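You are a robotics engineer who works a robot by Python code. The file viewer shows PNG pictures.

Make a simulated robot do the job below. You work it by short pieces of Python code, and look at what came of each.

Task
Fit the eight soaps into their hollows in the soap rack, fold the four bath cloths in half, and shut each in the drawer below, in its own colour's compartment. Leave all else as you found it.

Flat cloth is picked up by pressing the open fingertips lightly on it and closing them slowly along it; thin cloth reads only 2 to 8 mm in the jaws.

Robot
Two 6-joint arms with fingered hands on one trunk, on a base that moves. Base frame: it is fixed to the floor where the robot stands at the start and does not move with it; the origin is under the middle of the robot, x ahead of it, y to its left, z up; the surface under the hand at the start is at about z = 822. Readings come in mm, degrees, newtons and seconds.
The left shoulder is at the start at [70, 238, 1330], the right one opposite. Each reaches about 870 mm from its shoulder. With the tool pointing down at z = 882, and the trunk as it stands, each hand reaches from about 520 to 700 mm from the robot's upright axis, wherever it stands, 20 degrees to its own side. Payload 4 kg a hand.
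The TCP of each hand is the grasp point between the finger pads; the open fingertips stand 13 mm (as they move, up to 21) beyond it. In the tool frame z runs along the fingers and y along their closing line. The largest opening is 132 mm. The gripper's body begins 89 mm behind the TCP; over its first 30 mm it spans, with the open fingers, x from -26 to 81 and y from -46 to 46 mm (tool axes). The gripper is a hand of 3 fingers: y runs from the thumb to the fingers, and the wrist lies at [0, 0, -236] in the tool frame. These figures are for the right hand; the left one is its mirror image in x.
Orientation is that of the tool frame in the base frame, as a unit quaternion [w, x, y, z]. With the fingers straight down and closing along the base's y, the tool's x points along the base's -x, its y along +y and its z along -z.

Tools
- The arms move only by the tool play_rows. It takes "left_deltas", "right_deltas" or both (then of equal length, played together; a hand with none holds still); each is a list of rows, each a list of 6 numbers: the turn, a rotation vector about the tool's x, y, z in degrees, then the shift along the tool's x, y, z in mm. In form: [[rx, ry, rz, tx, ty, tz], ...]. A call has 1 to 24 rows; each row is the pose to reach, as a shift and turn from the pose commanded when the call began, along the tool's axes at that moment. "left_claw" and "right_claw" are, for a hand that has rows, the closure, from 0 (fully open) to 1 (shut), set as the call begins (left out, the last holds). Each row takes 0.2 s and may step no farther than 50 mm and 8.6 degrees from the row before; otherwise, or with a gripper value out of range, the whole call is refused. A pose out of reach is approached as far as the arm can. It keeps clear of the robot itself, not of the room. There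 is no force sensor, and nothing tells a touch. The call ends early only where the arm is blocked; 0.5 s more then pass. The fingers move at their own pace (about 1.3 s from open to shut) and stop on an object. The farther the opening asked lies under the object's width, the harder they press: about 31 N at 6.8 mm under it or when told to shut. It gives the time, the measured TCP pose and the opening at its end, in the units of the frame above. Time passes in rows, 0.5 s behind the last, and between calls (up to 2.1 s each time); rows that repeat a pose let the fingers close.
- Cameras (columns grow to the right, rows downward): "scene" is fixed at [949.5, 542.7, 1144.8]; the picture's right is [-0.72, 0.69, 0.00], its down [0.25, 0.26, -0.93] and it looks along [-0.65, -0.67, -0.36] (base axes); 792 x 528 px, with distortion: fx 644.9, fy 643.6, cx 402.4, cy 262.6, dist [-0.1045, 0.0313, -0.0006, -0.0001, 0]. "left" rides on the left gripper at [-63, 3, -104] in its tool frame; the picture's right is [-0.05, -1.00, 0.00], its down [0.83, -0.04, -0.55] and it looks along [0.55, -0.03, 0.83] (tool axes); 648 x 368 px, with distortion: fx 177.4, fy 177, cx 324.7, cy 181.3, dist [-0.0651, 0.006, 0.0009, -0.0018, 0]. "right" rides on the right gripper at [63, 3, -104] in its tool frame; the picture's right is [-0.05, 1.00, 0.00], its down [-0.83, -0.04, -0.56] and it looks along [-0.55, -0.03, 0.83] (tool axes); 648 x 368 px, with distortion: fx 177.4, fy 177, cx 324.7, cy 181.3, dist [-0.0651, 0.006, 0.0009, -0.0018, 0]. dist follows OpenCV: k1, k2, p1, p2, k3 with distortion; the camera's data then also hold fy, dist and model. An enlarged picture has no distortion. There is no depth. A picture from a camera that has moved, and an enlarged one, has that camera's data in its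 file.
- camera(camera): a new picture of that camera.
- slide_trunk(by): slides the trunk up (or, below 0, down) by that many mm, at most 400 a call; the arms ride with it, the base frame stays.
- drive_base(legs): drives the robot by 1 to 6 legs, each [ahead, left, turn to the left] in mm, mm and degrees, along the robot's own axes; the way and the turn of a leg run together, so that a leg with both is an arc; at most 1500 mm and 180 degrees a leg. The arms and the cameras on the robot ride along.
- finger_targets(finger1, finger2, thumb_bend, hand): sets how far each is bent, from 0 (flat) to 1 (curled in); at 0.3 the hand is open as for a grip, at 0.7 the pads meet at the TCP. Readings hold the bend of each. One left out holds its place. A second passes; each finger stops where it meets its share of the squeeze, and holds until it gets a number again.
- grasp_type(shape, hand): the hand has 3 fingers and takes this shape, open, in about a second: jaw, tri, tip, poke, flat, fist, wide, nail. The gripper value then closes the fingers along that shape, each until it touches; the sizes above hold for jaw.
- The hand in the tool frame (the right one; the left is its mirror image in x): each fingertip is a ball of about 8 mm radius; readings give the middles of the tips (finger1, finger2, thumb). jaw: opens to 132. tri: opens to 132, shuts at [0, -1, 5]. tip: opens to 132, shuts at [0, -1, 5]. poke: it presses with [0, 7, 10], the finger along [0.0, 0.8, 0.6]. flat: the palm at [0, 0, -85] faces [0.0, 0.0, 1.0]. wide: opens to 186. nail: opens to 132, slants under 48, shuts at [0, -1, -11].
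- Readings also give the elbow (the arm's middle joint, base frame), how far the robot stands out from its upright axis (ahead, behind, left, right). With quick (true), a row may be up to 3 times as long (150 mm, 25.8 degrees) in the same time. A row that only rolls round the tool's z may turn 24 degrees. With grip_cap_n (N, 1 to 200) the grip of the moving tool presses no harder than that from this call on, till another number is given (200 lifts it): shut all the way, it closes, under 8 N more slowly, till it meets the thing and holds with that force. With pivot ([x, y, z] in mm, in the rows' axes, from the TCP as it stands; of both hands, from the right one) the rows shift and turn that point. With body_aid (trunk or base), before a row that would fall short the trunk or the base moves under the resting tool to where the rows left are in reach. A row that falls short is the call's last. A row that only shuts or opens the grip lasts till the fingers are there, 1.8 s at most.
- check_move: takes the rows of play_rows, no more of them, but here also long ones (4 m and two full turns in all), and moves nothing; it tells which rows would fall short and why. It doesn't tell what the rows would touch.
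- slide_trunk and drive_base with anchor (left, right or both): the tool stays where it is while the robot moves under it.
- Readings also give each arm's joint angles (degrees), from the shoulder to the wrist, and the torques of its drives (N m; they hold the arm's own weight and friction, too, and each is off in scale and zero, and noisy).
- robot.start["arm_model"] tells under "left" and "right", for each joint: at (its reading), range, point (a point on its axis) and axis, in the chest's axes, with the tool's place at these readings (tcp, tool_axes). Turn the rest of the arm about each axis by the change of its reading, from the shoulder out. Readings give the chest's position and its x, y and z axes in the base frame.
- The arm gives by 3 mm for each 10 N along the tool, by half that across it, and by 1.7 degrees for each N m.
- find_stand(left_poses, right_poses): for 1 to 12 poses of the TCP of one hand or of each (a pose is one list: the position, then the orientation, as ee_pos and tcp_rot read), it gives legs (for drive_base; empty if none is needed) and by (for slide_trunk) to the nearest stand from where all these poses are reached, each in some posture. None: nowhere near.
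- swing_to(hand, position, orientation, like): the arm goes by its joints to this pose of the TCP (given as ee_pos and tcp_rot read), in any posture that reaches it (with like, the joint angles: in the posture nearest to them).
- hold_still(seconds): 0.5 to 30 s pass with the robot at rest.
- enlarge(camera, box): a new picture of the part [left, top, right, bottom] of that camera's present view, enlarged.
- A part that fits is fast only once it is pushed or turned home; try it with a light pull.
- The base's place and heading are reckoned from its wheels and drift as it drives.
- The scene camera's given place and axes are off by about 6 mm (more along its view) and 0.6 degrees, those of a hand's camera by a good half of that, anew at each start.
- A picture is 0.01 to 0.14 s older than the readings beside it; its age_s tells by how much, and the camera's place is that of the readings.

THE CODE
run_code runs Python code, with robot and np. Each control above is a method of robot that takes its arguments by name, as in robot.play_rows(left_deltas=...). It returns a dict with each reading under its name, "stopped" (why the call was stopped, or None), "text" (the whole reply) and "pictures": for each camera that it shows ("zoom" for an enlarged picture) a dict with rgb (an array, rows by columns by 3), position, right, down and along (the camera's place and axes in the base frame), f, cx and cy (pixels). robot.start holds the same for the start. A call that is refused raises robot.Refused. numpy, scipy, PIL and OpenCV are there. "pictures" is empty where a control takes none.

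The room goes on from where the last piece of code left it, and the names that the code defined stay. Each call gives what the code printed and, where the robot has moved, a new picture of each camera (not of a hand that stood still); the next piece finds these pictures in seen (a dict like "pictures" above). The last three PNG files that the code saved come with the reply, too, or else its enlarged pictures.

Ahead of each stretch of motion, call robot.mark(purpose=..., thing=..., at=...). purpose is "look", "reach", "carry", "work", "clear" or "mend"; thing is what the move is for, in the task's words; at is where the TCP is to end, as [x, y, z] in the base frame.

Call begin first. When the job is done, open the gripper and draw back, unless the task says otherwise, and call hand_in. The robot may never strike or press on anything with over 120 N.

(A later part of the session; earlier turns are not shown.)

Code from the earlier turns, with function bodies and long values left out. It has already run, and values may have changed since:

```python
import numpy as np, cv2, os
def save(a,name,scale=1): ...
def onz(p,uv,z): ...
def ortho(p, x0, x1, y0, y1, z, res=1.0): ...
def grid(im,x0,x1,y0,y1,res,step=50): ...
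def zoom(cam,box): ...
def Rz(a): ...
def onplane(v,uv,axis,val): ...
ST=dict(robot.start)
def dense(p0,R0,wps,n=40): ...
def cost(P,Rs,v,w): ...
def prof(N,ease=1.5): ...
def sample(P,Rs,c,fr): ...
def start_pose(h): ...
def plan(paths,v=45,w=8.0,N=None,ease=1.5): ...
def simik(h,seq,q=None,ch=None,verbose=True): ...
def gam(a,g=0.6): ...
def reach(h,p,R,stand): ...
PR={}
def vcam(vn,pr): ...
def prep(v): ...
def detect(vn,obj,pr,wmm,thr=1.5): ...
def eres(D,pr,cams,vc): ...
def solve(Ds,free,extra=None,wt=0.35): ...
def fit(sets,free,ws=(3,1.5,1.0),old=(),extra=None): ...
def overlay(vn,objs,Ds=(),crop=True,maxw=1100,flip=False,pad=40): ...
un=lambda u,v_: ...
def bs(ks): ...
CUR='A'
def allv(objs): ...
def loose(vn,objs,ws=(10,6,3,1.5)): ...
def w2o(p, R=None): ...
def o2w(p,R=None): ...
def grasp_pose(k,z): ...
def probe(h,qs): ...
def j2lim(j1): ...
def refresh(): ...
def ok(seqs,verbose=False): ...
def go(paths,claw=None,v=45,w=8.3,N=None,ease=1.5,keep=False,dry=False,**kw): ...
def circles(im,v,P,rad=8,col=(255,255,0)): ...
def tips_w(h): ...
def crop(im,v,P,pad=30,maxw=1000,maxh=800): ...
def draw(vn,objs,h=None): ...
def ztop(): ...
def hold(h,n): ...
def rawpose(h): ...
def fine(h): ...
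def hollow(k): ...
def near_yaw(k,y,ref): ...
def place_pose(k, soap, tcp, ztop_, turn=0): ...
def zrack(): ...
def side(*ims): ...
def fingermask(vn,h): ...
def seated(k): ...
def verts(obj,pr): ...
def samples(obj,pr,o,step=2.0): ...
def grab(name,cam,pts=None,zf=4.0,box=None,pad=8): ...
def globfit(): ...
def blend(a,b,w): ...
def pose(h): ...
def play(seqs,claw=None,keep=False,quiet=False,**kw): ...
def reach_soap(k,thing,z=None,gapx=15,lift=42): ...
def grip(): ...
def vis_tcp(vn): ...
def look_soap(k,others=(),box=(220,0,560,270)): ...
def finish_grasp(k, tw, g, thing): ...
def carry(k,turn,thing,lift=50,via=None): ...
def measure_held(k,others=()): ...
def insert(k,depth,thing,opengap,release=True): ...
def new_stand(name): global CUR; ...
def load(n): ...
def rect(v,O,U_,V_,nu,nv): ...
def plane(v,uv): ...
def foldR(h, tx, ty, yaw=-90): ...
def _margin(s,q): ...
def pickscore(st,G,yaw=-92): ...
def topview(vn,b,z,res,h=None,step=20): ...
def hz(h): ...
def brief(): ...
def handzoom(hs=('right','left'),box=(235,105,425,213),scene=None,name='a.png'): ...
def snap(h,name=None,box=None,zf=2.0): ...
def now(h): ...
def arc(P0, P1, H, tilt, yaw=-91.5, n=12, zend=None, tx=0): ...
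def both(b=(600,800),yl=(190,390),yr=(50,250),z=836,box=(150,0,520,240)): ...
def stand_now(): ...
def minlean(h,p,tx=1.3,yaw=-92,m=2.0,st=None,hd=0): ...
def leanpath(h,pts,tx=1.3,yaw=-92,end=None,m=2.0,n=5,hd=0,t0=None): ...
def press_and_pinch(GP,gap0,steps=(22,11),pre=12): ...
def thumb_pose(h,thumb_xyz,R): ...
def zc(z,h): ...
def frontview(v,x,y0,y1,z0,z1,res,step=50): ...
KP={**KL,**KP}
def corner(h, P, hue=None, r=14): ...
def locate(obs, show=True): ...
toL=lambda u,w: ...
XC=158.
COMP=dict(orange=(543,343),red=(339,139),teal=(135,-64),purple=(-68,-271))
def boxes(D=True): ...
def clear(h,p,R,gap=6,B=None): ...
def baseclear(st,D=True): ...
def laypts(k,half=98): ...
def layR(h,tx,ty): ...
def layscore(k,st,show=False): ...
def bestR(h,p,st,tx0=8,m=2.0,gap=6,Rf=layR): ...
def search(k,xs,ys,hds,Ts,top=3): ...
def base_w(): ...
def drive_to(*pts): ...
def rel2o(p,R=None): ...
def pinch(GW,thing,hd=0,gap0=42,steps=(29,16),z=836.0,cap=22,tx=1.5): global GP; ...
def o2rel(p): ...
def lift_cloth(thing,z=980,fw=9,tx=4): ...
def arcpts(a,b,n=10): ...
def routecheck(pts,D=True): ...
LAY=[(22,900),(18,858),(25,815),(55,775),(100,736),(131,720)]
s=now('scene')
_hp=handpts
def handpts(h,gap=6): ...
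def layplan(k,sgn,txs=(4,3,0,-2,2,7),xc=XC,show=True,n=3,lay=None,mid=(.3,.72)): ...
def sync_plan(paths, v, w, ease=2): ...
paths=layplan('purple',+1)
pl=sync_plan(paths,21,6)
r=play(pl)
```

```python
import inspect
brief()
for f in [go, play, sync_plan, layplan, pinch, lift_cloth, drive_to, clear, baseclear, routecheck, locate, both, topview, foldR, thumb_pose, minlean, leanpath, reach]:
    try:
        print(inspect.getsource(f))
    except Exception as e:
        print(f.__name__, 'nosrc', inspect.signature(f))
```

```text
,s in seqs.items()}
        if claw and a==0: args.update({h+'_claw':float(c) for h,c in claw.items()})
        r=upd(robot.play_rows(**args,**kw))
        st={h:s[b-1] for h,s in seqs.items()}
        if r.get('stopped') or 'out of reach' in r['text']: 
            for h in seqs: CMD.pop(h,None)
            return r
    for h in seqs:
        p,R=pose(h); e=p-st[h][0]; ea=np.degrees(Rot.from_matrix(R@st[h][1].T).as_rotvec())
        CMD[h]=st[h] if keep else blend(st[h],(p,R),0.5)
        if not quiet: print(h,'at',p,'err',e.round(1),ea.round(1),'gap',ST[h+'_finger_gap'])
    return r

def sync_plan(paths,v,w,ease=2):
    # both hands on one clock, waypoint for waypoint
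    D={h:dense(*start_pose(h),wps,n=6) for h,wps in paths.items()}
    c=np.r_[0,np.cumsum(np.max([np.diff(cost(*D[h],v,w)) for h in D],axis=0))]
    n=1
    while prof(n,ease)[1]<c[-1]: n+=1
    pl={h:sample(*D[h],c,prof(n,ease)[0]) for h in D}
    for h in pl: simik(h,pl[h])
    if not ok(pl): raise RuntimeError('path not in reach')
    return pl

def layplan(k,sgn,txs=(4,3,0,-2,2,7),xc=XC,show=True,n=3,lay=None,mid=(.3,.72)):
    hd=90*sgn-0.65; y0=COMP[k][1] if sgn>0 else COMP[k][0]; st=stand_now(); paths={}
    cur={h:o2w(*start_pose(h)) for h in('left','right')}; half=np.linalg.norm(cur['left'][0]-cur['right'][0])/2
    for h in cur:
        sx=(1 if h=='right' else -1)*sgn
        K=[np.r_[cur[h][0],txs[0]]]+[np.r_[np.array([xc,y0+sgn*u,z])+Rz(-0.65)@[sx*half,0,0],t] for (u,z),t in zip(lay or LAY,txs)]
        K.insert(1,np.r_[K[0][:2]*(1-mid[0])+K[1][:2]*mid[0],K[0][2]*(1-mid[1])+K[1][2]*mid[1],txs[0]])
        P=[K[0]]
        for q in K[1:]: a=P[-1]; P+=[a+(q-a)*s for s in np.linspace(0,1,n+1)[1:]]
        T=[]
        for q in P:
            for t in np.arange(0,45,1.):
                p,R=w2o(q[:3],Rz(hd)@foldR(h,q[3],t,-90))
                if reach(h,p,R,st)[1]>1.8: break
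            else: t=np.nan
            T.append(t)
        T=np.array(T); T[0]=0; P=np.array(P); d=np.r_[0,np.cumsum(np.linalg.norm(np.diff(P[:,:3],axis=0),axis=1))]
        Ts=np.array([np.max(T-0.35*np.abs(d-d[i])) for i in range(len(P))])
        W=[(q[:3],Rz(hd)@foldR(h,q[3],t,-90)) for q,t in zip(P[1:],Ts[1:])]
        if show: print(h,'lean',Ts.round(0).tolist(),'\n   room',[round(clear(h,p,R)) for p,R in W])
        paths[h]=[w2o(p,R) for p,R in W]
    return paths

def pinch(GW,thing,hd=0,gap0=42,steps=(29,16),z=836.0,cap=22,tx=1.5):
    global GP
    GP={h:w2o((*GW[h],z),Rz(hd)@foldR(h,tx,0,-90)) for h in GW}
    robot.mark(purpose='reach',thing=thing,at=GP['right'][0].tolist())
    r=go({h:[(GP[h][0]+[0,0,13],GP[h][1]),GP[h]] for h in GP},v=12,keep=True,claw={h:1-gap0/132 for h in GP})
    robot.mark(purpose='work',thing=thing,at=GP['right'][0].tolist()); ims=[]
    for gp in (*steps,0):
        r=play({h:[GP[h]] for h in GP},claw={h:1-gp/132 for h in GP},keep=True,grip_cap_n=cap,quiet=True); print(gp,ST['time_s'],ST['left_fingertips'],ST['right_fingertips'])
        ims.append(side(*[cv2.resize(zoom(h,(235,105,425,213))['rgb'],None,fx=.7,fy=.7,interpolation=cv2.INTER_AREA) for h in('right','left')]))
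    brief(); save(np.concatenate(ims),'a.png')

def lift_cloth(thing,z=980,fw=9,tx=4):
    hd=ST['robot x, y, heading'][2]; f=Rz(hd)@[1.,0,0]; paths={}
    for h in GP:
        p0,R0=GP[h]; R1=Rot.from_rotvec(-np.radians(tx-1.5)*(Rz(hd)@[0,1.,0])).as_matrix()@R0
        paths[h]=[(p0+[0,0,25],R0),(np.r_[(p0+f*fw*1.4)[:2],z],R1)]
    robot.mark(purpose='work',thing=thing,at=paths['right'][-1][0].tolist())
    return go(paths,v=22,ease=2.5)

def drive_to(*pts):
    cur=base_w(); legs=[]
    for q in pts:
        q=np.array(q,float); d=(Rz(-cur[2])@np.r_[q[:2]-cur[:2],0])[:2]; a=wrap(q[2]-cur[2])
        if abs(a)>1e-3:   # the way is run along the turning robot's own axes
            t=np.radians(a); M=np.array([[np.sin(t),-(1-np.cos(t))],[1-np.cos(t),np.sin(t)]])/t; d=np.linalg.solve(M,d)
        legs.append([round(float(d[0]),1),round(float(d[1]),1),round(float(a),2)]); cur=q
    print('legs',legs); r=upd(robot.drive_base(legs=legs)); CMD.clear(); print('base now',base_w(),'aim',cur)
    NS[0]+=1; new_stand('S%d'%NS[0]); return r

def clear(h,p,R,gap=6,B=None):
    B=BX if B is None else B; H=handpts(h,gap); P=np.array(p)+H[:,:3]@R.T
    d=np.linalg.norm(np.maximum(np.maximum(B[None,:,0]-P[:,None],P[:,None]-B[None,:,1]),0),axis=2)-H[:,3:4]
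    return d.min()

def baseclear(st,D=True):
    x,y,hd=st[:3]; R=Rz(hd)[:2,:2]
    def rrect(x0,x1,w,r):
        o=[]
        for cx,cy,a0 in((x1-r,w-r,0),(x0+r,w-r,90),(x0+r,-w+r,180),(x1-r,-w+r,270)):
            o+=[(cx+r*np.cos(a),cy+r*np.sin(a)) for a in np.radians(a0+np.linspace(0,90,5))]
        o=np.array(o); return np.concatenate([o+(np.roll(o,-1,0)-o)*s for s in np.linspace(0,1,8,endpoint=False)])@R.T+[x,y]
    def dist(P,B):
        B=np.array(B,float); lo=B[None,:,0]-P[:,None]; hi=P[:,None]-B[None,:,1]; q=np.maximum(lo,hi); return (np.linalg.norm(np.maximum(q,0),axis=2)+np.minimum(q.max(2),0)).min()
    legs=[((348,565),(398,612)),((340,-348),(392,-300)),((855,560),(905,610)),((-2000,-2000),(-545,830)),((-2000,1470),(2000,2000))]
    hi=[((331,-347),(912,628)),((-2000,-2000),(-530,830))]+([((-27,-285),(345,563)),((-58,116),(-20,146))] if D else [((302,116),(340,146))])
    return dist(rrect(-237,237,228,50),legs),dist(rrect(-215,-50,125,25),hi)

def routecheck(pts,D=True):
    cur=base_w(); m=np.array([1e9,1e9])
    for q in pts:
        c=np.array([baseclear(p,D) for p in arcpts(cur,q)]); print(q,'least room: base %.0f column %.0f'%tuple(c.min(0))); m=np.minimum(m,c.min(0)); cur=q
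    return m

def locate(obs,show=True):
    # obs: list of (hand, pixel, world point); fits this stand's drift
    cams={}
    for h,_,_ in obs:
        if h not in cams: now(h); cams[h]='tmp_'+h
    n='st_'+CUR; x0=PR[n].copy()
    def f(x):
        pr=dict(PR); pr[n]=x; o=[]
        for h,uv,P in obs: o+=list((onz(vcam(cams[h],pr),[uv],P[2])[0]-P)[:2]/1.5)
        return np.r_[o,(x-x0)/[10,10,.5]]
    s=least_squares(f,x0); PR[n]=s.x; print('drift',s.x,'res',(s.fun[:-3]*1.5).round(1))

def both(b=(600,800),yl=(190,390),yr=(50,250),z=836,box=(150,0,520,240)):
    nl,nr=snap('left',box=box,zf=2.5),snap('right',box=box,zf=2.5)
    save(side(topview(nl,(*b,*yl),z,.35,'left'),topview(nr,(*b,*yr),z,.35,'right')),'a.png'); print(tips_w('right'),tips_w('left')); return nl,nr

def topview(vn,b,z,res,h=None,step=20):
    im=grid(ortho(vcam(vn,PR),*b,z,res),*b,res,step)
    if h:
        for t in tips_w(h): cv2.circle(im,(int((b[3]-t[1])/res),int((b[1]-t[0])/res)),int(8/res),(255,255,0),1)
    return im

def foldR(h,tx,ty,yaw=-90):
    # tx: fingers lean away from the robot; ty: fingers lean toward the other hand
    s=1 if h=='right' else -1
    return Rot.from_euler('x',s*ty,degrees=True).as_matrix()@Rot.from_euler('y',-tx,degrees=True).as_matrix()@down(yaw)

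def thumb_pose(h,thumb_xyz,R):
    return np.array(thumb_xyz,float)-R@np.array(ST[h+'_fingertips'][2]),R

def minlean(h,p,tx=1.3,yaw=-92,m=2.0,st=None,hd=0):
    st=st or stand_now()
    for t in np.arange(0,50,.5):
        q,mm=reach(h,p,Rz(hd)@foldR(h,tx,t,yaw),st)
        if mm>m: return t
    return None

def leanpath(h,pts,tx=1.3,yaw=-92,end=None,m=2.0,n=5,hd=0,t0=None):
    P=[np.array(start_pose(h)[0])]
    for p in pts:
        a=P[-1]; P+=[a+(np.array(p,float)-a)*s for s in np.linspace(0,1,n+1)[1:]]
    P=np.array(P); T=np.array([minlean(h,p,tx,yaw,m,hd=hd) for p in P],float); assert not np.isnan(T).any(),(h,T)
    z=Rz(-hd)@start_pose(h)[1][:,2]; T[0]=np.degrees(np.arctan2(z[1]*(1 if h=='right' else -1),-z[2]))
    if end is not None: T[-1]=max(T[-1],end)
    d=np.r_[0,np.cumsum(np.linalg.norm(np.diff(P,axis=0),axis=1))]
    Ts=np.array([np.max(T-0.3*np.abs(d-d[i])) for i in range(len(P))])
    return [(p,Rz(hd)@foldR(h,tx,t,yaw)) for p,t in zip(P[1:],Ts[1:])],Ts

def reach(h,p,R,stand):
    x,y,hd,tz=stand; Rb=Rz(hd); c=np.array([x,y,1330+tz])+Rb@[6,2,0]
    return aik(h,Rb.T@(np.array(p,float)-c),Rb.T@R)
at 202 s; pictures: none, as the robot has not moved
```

```python
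print({k:v for k,v in ST.items() if k not in('pictures','text')})
print(LAY, base_w(), [o2w(*pose(h))[0] for h in('left','right')])
a=now('left'); b=now('right'); c=now('scene')
save(side(cv2.resize(a['rgb'],None,fx=1.4,fy=1.4),cv2.resize(b['rgb'],None,fx=1.4,fy=1.4)),'a.png'); save(c['rgb'],'b.png')
```

```text
{'stopped': None, 'time_s': 201.5, 'left_ee_pos': [75.4, -140.7, 721.8], 'left_tcp_rot': [0.055, 0.007, 0.997, 0.063], 'left_finger_gap': 7.5, 'left_shape': 'jaw', 'left_bend': [0.7, 0.7, 0.69], 'left_fingertips': [[-11.8, 9.5, 3.9], [12.9, 8.8, 4.7], [0.3, -8.4, 2.0]], 'left_joint angles': [38.1, -13.0, 0.0, 41.3, -5.2, -72.0, 8.1], 'left_joint torques': [14.62, -3.73, -0.5, 6.12, 0.0, 0.13, -0.11], 'left_elbow': [-8.2, -474.7, 1038.9], 'right_ee_pos': [269.5, -142.4, 720.1], 'right_tcp_rot': [-0.001, 0.01, 0.998, 0.063], 'right_finger_gap': 6.3, 'right_shape': 'jaw', 'right_bend': [0.7, 0.7, 0.69], 'right_fingertips': [[11.6, 8.9, 4.5], [-11.5, 7.0, 4.0], [-0.4, -7.7, 1.4]], 'right_joint angles': [37.2, -12.6, 0.0, 43.1, -11.3, -73.7, 10.5], 'right_joint torques': [15.98, -3.37, -0.1, 4.56, 0.11, 0.22, 0.01], 'right_elbow': [324.0, -478.8, 1037.8], 'trunk travel left (down, up)': [-711.0, 229.0], 'robot x, y, heading': [154.8, -761.0, 89.9], 'stands out': [668.0, 264.0, 303.0, 303.0], 'chest position': [154.4, -757.5, 1266.1], 'chest axes': [[0.0043, 1.0, -0.0032], [-1.0, 0.0043, 0.0001], [0.0001, 0.0032, 1.0]], 'arm_model': {'left': {'at': [22.91, 16.64, 0.0, 90.56, 16.71, -113.33, 90.17], 'range': [[-66.0, 170.0], [-23.0, 147.0], [0.0, 0.0], [2.0, 144.0], [-164.0, 164.0], [-115.0, 115.0], [-172.0, 172.0]], 'point': [[65.9, 166.6, 0.8], [65.9, 236.4, 0.9], [102.0, 264.1, -83.9], [213.8, 328.5, -269.8], [317.8, 336.8, -255.6], [514.4, 336.1, -169.7], [514.6, 336.1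, -224.7]], 'axis': [[0.0, -1.0, -0.0009], [0.9199, -0.0004, 0.3921], [0.0, 0.0, 0.0], [0.1123, -0.9579, -0.2644], [-0.9162, 0.0032, -0.4007], [-0.003, -1.0, -0.001], [-0.005, -0.001, 1.0]], 'slides': [False, False, False, False, False, False, False], 'tcp': [515.6, 336.3, -406.0], 'tool_axes': [[-1.0, 0.0001, -0.005], [0.0001, 1.0, 0.001], [0.005, 0.001, -1.0]]}, 'right': {'at': [46.53, -20.21, 0.0, 51.37, -13.96, -99.33, -77.31], 'range': [[-66.0, 170.0], [-23.0, 147.0], [0.0, 0.0], [2.0, 144.0], [-164.0, 164.0], [-115.0, 115.0], [-172.0, 172.0]], 'point': [[65.9, -169.1, 0.5], [65.9, -238.9, 0.4], [131.6, -205.6, -61.4], [305.3, -128.0, -184.0], [405.6, -98.2, -195.8], [612.0, -52.0, -159.9], [612.3, -51.9, -214.9]], 'axis': [[0.0, -1.0, -0.0009], [-0.6858, 0.0007, -0.7278], [0.0, 0.0, 0.0], [0.2514, -0.9382, -0.2377], [0.9621, 0.2155, 0.167], [0.2185, -0.9758, 0.0002], [0.0049, 0.0009, -1.0]], 'slides': [False, False, False, False, False, False, False], 'tcp': [613.2, -51.7, -396.3], 'tool_axes': [[-1.0, 0.0012, -0.0049], [0.0012, 1.0, 0.001], [0.0049, 0.0009, -1.0]]}}, "left joints allow a turn about the tool's z of": [180.0, -160.0], 'right hand out of reach, approached as far as the arm can': "row 2 (row 2: the arm would meet the robot's body; short by 25.0 mm and 2.0 degrees)", "right joints allow a turn about the tool's z of": [160.0, -180.0], 'stopped in row 3 (right hand)': 'the arm was blocked; the commanded pose is now the measured one'}
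[(22, 900), (18, 858), (25, 815), (55, 775), (100, 736), (131, 720)] [ 145.94 -758.61   90.37] [array([  61.71, -138.53,  721.76]), array([ 256.33, -139.98,  719.72])]
at 202 s; pictures: a.png, b.png
```

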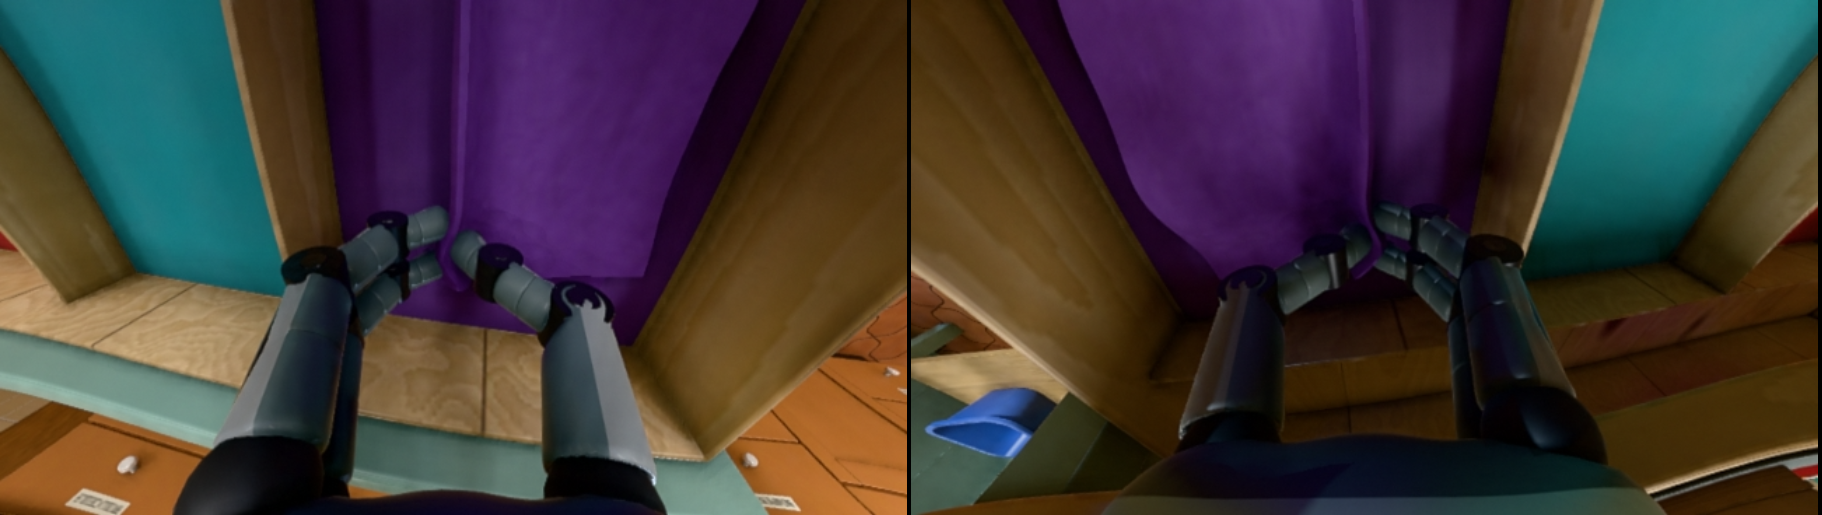

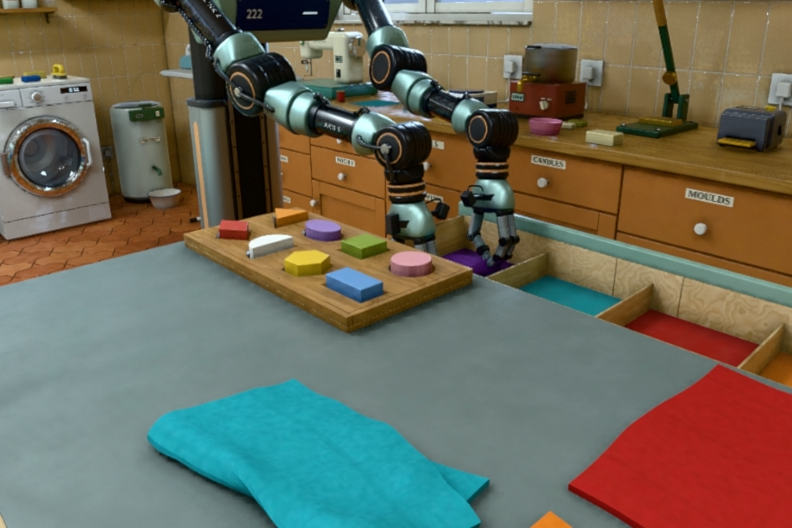

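```python
paths={}
for h in('left','right'):
    p,R=o2w(*start_pose(h)); 
    W=[(p+[0,1,6],R),(p+[0,4,40],R),(p+[0,6,110],Rz(89.35)@foldR(h,5,0,-90)),(np.r_[p[:2]+[0,12],925],Rz(89.35)@foldR(h,4,0,-90))]
    print(h,[round(clear(h,q,Rq,30)) for q,Rq in W]); paths[h]=[w2o(q,Rq) for q,Rq in W]
pl=plan(paths,30,8.3,None,3)
for h in pl: 
    pl[h]=[start_pose(h)]+list(pl[h]); simik(h,pl[h])
print(ok(pl),len(pl['left']),[round(q[0][2]) for q in pl['left']])
robot.mark(purpose='clear',thing='purple bath cloth',at=paths['right'][-1][0].tolist())
r=play(pl,claw={h:1-28/132 for h in pl})
nl,nr=snap('left'),snap('right')
save(side(topview(nl,(-20,340,-300,-40),703,.5),topview(nr,(-20,340,-300,-40),703,.5)),'a.png')
```

```text
left [18, 35, 57, 131]
right [17, 36, 55, 110]
left n 11 ik err 0.0 margins [105.  -1.  35. 150.   9. 163.] max step 6 end q [  47.  -18.   61.  -13. -106.    8.]
right n 11 ik err 0.0 margins [103.   3.  38. 152.   7. 161.] max step 6 end q [  46.  -15.   65.  -12. -108.    7.]
left hand would fall short: row 6, 7, 8, 9, 10, 11 (row 6: the arm would meet the robot's body; short by 15.0 mm and 1.0 degrees; the last pose is in reach with the trunk moved by 100.0 mm; with body_aid the robot looks for a place from which the rows are in reach)
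left fingertips at the last pose, as now bent (base frame): [[86.0, -121.0, 922.0], [62.0, -120.0, 922.0], [74.0, -138.0, 923.0]]
right fingertips at the last pose, as now bent (base frame): [[258.0, -122.0, 922.0], [282.0, -125.0, 922.0], [270.0, -139.0, 924.0]]
False 11 [721, 728, 743, 764, 794, 823, 852, 881, 903, 918, 925]
at 204 s; pictures: scene, right, left, a.png
```

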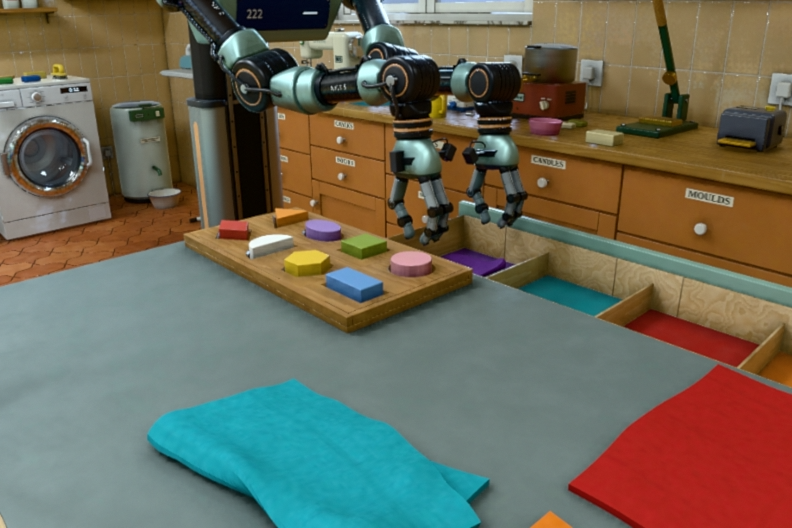

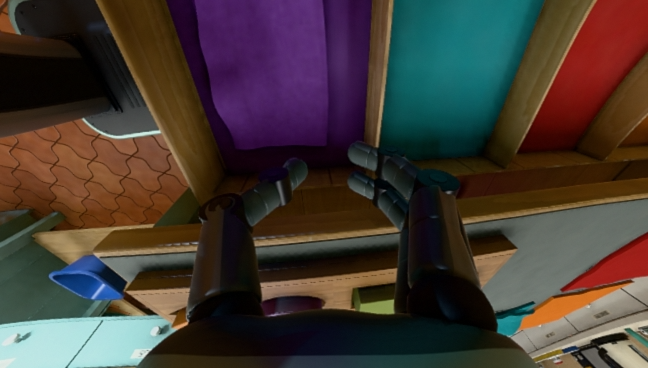

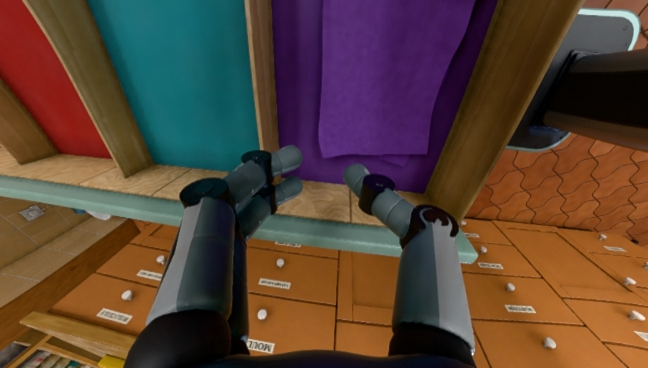

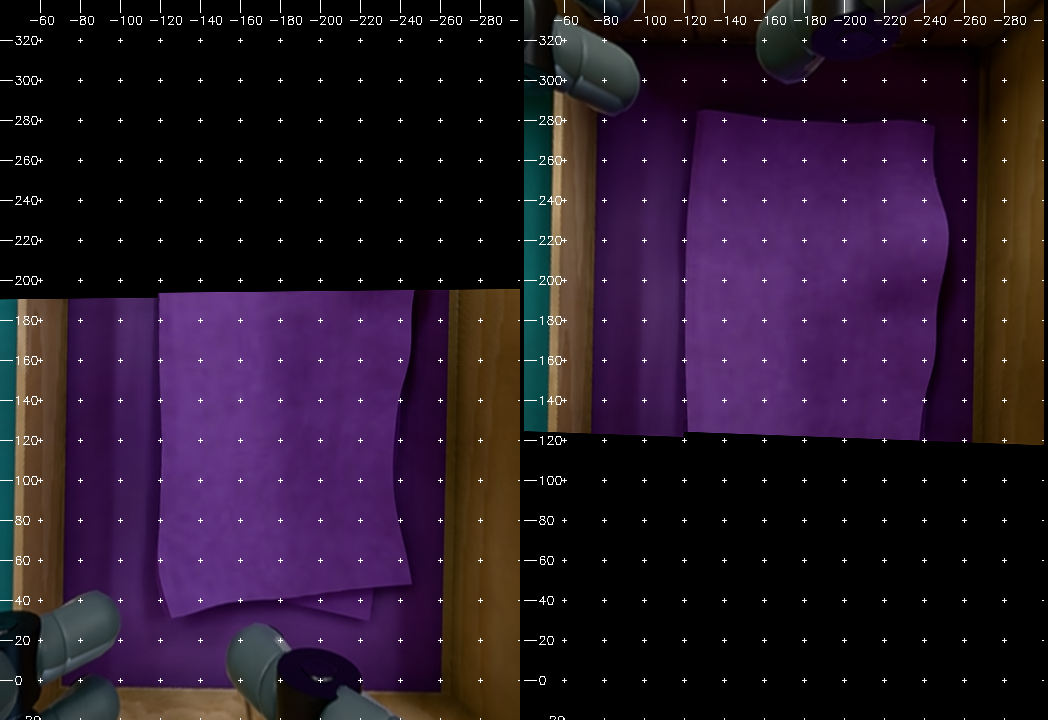

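```python
print(r['text'][-700:]); brief()
print([o2w(*pose(h))[0] for h in('left','right')])
a=zoom('left',(300,0,520,200)); b=zoom('right',(160,0,380,200)); c=zoom('scene',(420,210,540,290))
save(side(gam(a['rgb'],0.7),gam(b['rgb'],0.7)),'a.png'); save(c['rgb'],'b.png'); print(a['rgb'].shape)
```

```text
right_finger_gap: 29.4
right_shape: jaw
right_bend: [0.61, 0.61, 0.61]
right_fingertips: [[11.7, 22.8, 5.4], [-11.9, 23.2, 4.5], [0.0, -23.5, 4.1]]
right_joint angles: [38.4, -14.3, 0.0, 59.3, -12.2, -92.9, 8.2]
right_joint torques: [16.55, -3.0, 0.39, 5.24, 0.22, 0.09, -0.01]
right_elbow: [313.9, -476.1, 1039.2]
left joints allow a turn about the tool's z of: [180.0, -160.0]
right joints allow a turn about the tool's z of: [160.0, -180.0]
trunk travel left (down, up): [-711.0, 229.0]
robot x, y, heading: [154.8, -761.0, 89.9]
stands out: [682.0, 264.0, 306.0, 304.0]
chest position: [154.1, -757.2, 1266.0]
chest axes: [[0.0042, 1.0, -0.0034], [-1.0, 0.0042, -0.0002], [-0.0002, 0.0034, 1.0]]
left tcp [  73.72 -136.09  801.77] cmd [  73.72 -136.09  801.77] gap 26.8 tips [[-12.1, 21.2, 4.7], [12.0, 21.4, 4.9], [0.2, -23.2, 4.8]] tq [16.08, -3.98, -0.51, 6.32, 0.1, 0.23, -0.03]
right tcp [ 270.02 -137.17  819.65] cmd [ 270.02 -137.17  819.65] gap 29.4 tips [[11.7, 22.8, 5.4], [-11.9, 23.2, 4.5], [0.0, -23.5, 4.1]] tq [16.55, -3.0, 0.39, 5.24, 0.22, 0.09, -0.01]
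[array([  59.78, -134.39,  801.77]), array([ 256.08, -133.86,  819.65])]
(372, 648, 3)
at 204 s; pictures: a.png, b.png
```

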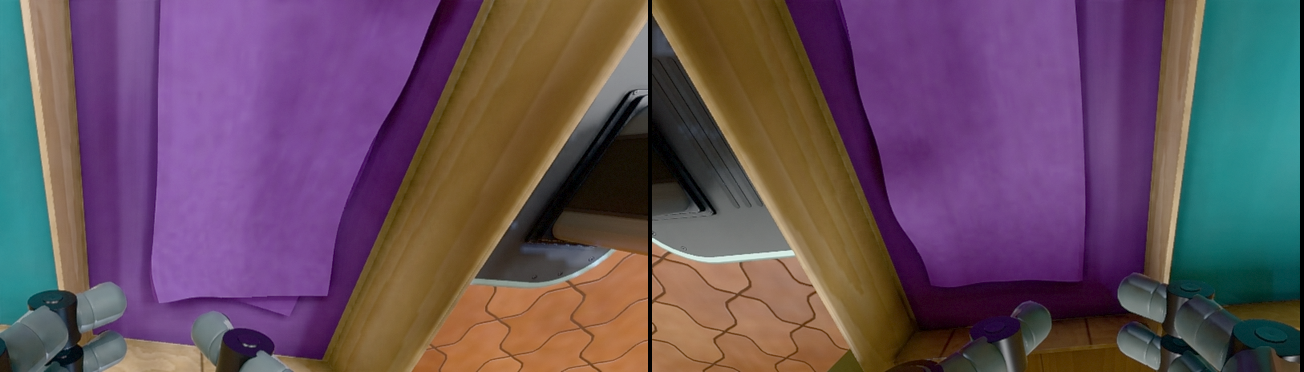

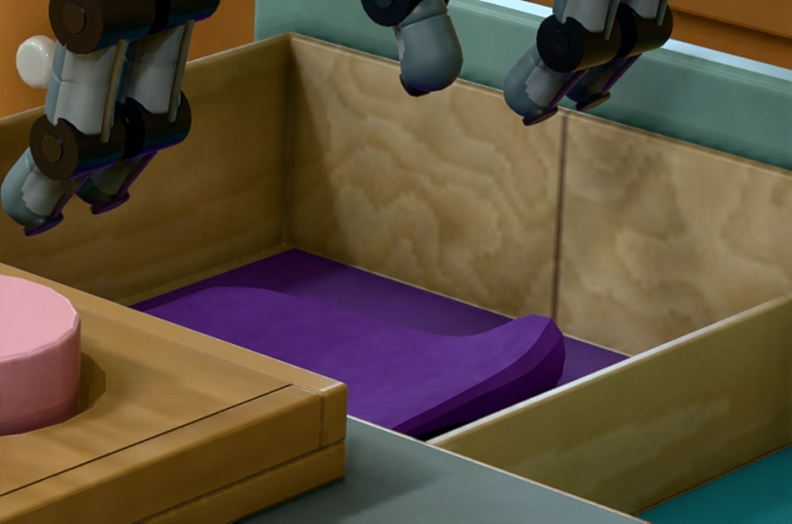

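```python
st=(0,0,0,-65)
for tx in (15,20,25,30):
    print(tx,[[round(reach(h,(x,s*98,z),foldR(h,tx,l),st)[1]) for x,z in((735,900),(735,838),(700,835),(650,833))] for h,s in(('left',1),('right',-1)) for l in(0,8)])
routecheck([(-90,-480,61),(-160,-150,31),(-150,70,11),(-45,212,0)])
c=now('scene'); save(grid(ortho(vcam('tmp_scene',PR),600,860,40,380,832,.4),600,860,40,380,.4,20),'a.png')
```

```text
15 [[4, -99, 4, -2], [7, -99, 7, 1], [4, -99, 6, 0], [7, -99, 9, 3]]
20 [[5, 4, 2, -5], [8, 7, 4, -2], [7, 4, 4, -3], [10, 7, 7, 0]]
25 [[3, 4, -1, -7], [5, 6, 2, -4], [5, 6, 2, -5], [8, 8, 4, -2]]
30 [[1, 2, -3, -9], [3, 4, 0, -6], [3, 4, -1, -7], [6, 7, 2, -4]]
(-90, -480, 61) least room: base 134 column 236
(-160, -150, 31) least room: base 79 column 117
(-150, 70, 11) least room: base 83 column 125
(-45, 212, 0) least room: base 140 column 37
at 204 s; pictures: a.png
```

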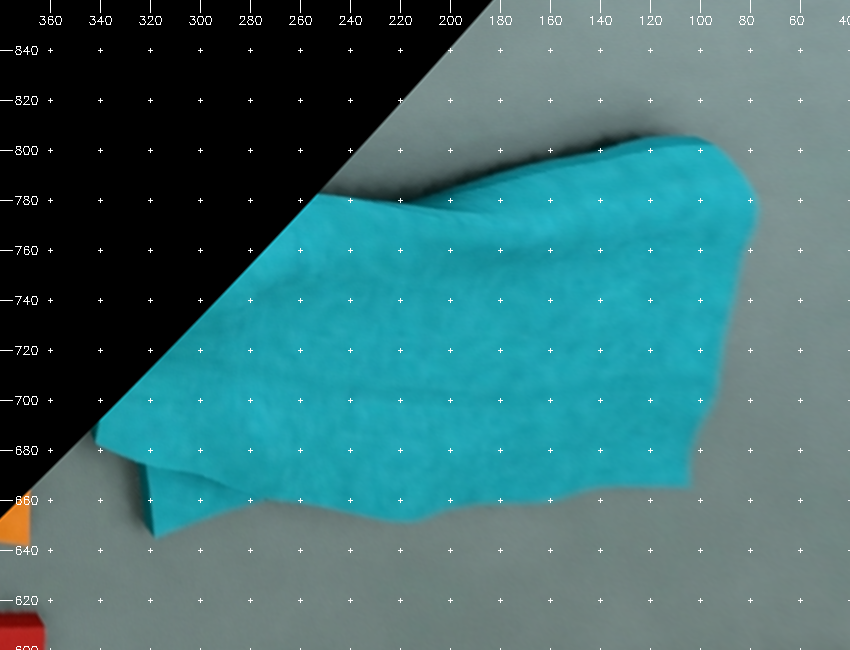

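```python
paths={h:[rel2o((668,s*98,868),foldR(h,9,4)),rel2o((728,s*95,905),foldR(h,21,4))] for h,s in(('left',1),('right',-1))}
for h in paths: print([round(clear(h,*o2w(p,R),28)) for p,R in paths[h]])
robot.mark(purpose='reach',thing='teal bath cloth',at=w2o((685,127,905)).tolist())
r=go(paths,v=35,ease=2)
r=drive_to((-90,-480,61),(-160,-150,31),(-150,75,11),(-46,222,0)); print(r['stopped'])
nl,nr=both(b=(600,820),yl=(200,400),yr=(40,240),z=832)
```

```text
[73, 104]
[84, 111]
left n 7 ik err 0.0 margins [106.  -0.  47. 154.  25. 162.] max step 5 end q [ 51. -13.  49.  -8. -80.  10.]
right n 7 ik err 0.0 margins [106.   4.  46. 153.  23. 162.] max step 4 end q [ 52. -14.  48.  -8. -79.  10.]
left at [ 61.84 -32.77 904.31] err [ 0.8  0.1 -0.7] [-0.1  0.2 -0.1] gap 26.8
right at [250.3  -35.55 908.71] err [-0.8 -2.4  3.7] [-0.2 -0.1  0.4] gap 29.4
legs [[214.0, 300.8, -29.37], [190.9, 282.8, -30.0], [90.4, 207.5, -20.0], [117.8, 136.6, -11.0]]
base now [-56.04 220.07   2.67] aim [-46. 222.   0.]
None
[[696.4  172.59 912.2 ]
 [697.69 149.02 911.58]
 [653.28 159.67 896.2 ]] [[689.39 338.33 907.59]
 [688.24 362.03 905.73]
 [647.15 347.37 890.71]]
at 213 s; pictures: scene, right, left, a.png
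```

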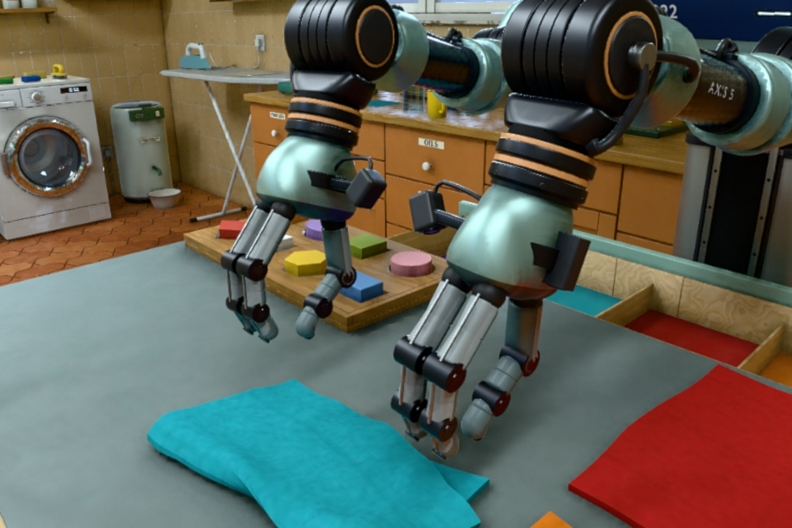

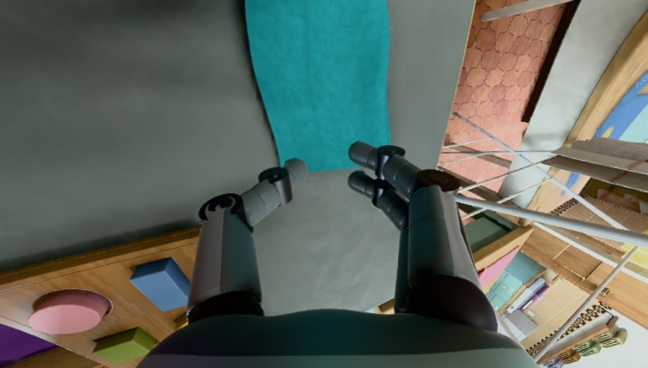

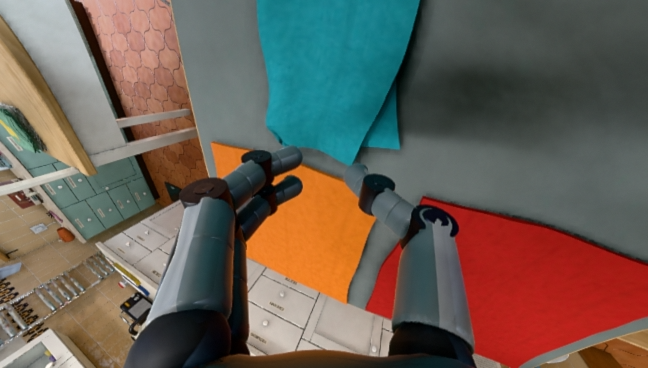

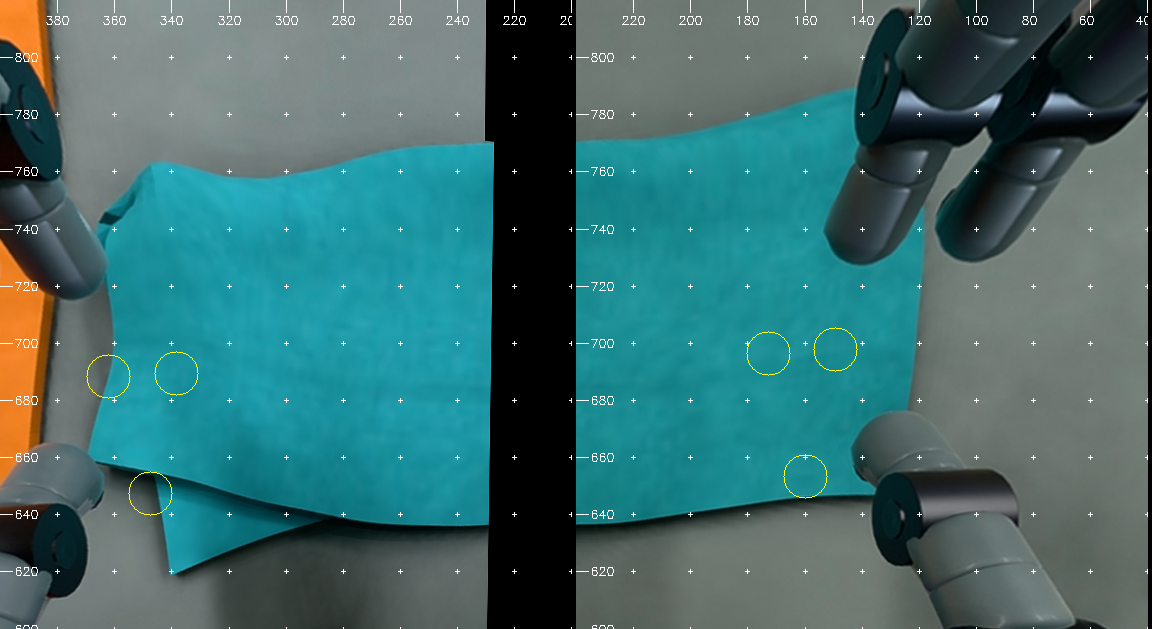

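```python
print(KP)
a=zoom('left',(380,130,460,210)); b=zoom('left',(195,125,275,205)); 
save(side(a['rgb'],b['rgb']),'a.png'); print(a['rgb'].shape, a['f'],a['cx'],a['cy'])
locate([('left',(421,197),np.array([604.3,359.6,827.4])),('left',(399.5,149.5),np.array([644,317,827.4])),('left',(211.5,143),np.array([890,356,827.4]))])
print(base_w())
```

```text
{'C_p_fl': array([608.16, 338.77, 827.4 ]), 'C_p_fr': array([600.77,  88.75, 827.4 ]), 'C_p_nl': array([356.45, 347.93, 827.4 ]), 'C_r_fr': array([604.34, 359.6 , 827.4 ]), 'C_r_fl': array([610.8 , 609.71, 827.4 ]), 'C_r_nr': array([352.48, 368.71, 827.4 ]), 'C_p_nr': array([348.27,  98.73, 827.4 ]), 'C_t_nl': array([641.73, 345.08, 827.4 ]), 'C_t_nr': array([633.94,  95.03, 827.4 ]), 'C_t_fr': array([886.77,  85.51, 827.4 ]), 'C_o_nr': array([637.41, 365.92, 827.4 ])}
(372, 648, 3) 784.3 -114.1 239.4
drift [ 3.33 -6.84 -1.12] res [ 3.4 -1.1 -2.1 -1.6 -1.8  2.8]
[-35.87 212.46   1.08]
at 213 s; pictures: a.png
```

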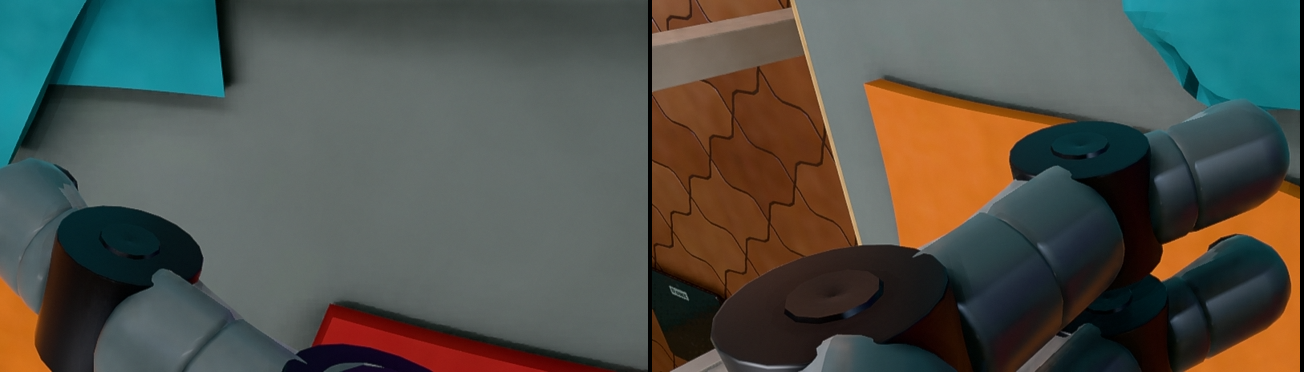

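```python
nr0=snap('right')
try:
    Ds,sd=fit({nr0:[('rack','')]},['st_'+CUR],ws=(6,3,1.5)); 
except Exception as e: print('fit',e)
print(PR['st_'+CUR],base_w())
cl=now('left'); print(onz(cl,[(421,197),(399.5,149.5),(211.5,143)],827.4))
nl,nr=both(b=(600,820),yl=(180,380),yr=(40,240),z=832)
```

```text
r47 n 108 median |e| mm 0.96 in0.5 0.25
[-4.32 -9.29 -0.3 ] [-43.52 210.01   1.9 ]
[[597.89 365.29 827.4 ]
 [632.7  322.71 827.4 ]
 [878.39 369.58 827.4 ]]
[[708.21 152.5  912.2 ]
 [709.19 128.91 911.58]
 [664.92 140.15 896.2 ]] [[703.42 318.31 907.59]
 [702.58 342.03 905.73]
 [661.3  327.92 890.71]]
at 213 s; pictures: a.png
```

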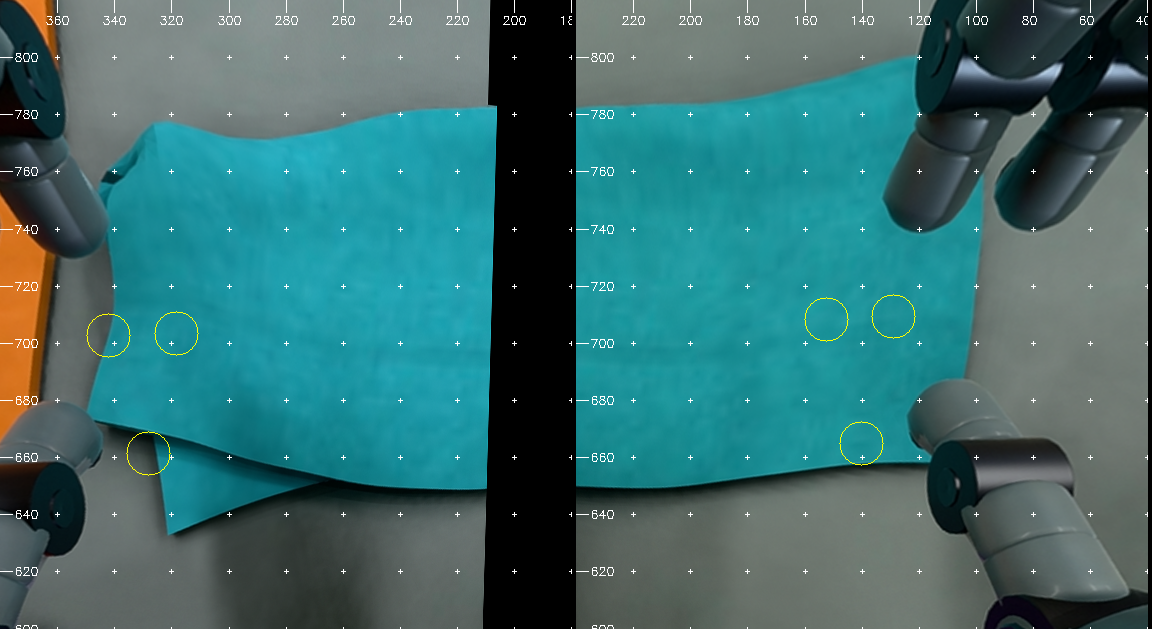

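```python
import io,contextlib
for x0 in ([3.3,-6.8,-1.1],[3,-3,-1.6],[5,0,-1.8],[3,-10,-1.2]):
    PR['st_'+CUR]=np.array(x0,float)
    Ds,sd=fit({nr0:[('rack','')]+[('top',k,'in_'+k) for k in ('blue','pink') if 'in_'+k in PR]},['st_'+CUR],ws=(4,2,1))
    cl=now('left'); print(PR['st_'+CUR],base_w(),onz(cl,[(421,197),(399.5,149.5),(211.5,143)],827.4)[:,:2].ravel())
print([k for k in PR if k.startswith('in_')])
```

```text
r47 n 251 median |e| mm 0.34 in0.5 0.69
[-0.71 -3.92 -0.94] [-39.91 215.38   1.26] [603.19 363.5  637.52 320.53 883.72 364.66]
r47 n 250 median |e| mm 0.32 in0.5 0.70
[-0.64 -3.74 -0.96] [-39.84 215.56   1.24] [603.32 363.45 637.64 320.46 883.85 364.5 ]
r47 n 249 median |e| mm 0.33 in0.5 0.69
[-0.7  -3.89 -0.94] [-39.9  215.41   1.26] [603.21 363.49 637.54 320.52 883.75 364.63]
r47 n 208 median |e| mm 0.50 in0.5 0.50
[ -1.22 -12.74  -0.82] [-40.42 206.56   1.38] [602.37 356.   636.8  313.1  882.91 357.73]
['in_purple', 'in_red', 'in_orange', 'in_white', 'in_yellow', 'in_blue', 'in_green', 'in_pink']
at 213 s; pictures: none, as the robot has not moved
```

```python
PR['st_'+CUR]=np.array([-0.7,-3.9,-0.94])
HD=base_w()[2]
def thumbW(h,xyz,tx,lean,hd=None):
    R=Rz(HD if hd is None else hd)@foldR(h,tx,lean,-90); p,R=thumb_pose(h,xyz,R); return w2o(p,R)
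TW={'left':np.array([697,320.]),'right':np.array([686,134.])}
for tx in (22,25,28):
    print(tx,[round(reach(h,*thumbW(h,(*TW[h],837),tx,5),stand_now())[1],1) for h in TW])
cl=now('left'); cr=now('right')
save(side(topview('tmp_left',(600,820,180,380),832,.35,'left'),topview('tmp_right',(600,820,40,240),832,.35,'right')),'a.png')
```

```text
22 [-99, np.float64(7.0)]
25 [np.float64(3.7), np.float64(8.1)]
28 [np.float64(5.9), np.float64(6.9)]
at 213 s; pictures: a.png
```

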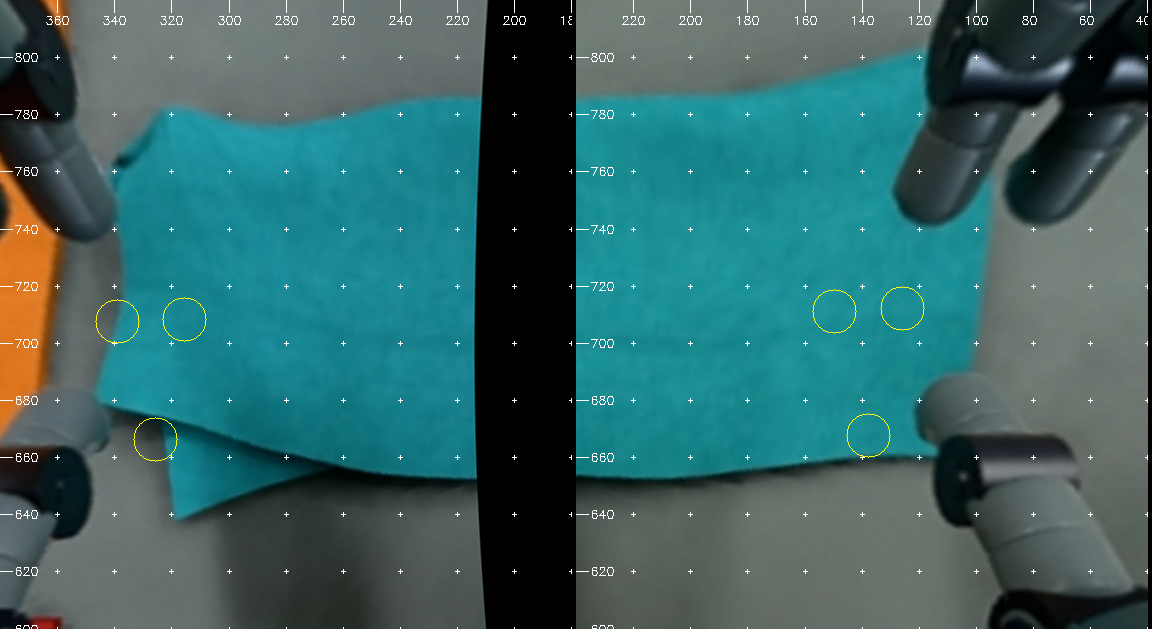

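```python
TW={'left':np.array([692,319.]),'right':np.array([680,131.])}
paths={h:[thumbW(h,(*TW[h],850),25,5),thumbW(h,(*TW[h],836.8),25,5)] for h in TW}
robot.mark(purpose='reach',thing='teal bath cloth',at=paths['right'][-1][0].tolist())
r=go(paths,v=16,ease=2,keep=True); brief(); print(tips_w('left')[2],tips_w('right')[2])
save(side(zoom('right',(215,95,445,225))['rgb'],zoom('left',(215,95,445,225))['rgb']),'a.png')
```

```text
left n 6 ik err 0.0 margins [114.   5.  28. 156.  37. 160.] max step 6 end q [ 56. -12.  30.  -7. -61.  12.]
right n 6 ik err 0.0 margins [114.   7.  41. 156.  35. 163.] max step 4 end q [ 49. -12.  43.  -7. -67.   9.]
left at [709.8  337.93 853.1 ] err [-0.   1.3  2.2] [0.2 0.2 0.1] gap 26.8
right at [701.28 146.49 850.52] err [-0.3  0.2  0.1] [0.  0.3 0.1] gap 29.4
left tcp [709.8  337.93 853.1 ] cmd [709.85 336.66 850.92] gap 26.8 tips [[-11.8, 21.6, 4.7], [12.0, 21.4, 4.9], [0.2, -23.2, 4.8]] tq [17.39, -3.11, -0.41, 6.54, 0.06, 0.36, -0.02]
right tcp [701.28 146.49 850.52] cmd [701.58 146.28 850.4 ] gap 29.4 tips [[11.7, 22.8, 5.4], [-11.9, 23.2, 4.5], [0.0, -23.5, 4.1]] tq [17.26, -2.0, 0.26, 5.35, 0.22, 0.38, 0.01]
[691.94 320.29 839.03] [679.63 131.19 837.02]
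at 215 s; pictures: scene, right, left, a.png
```

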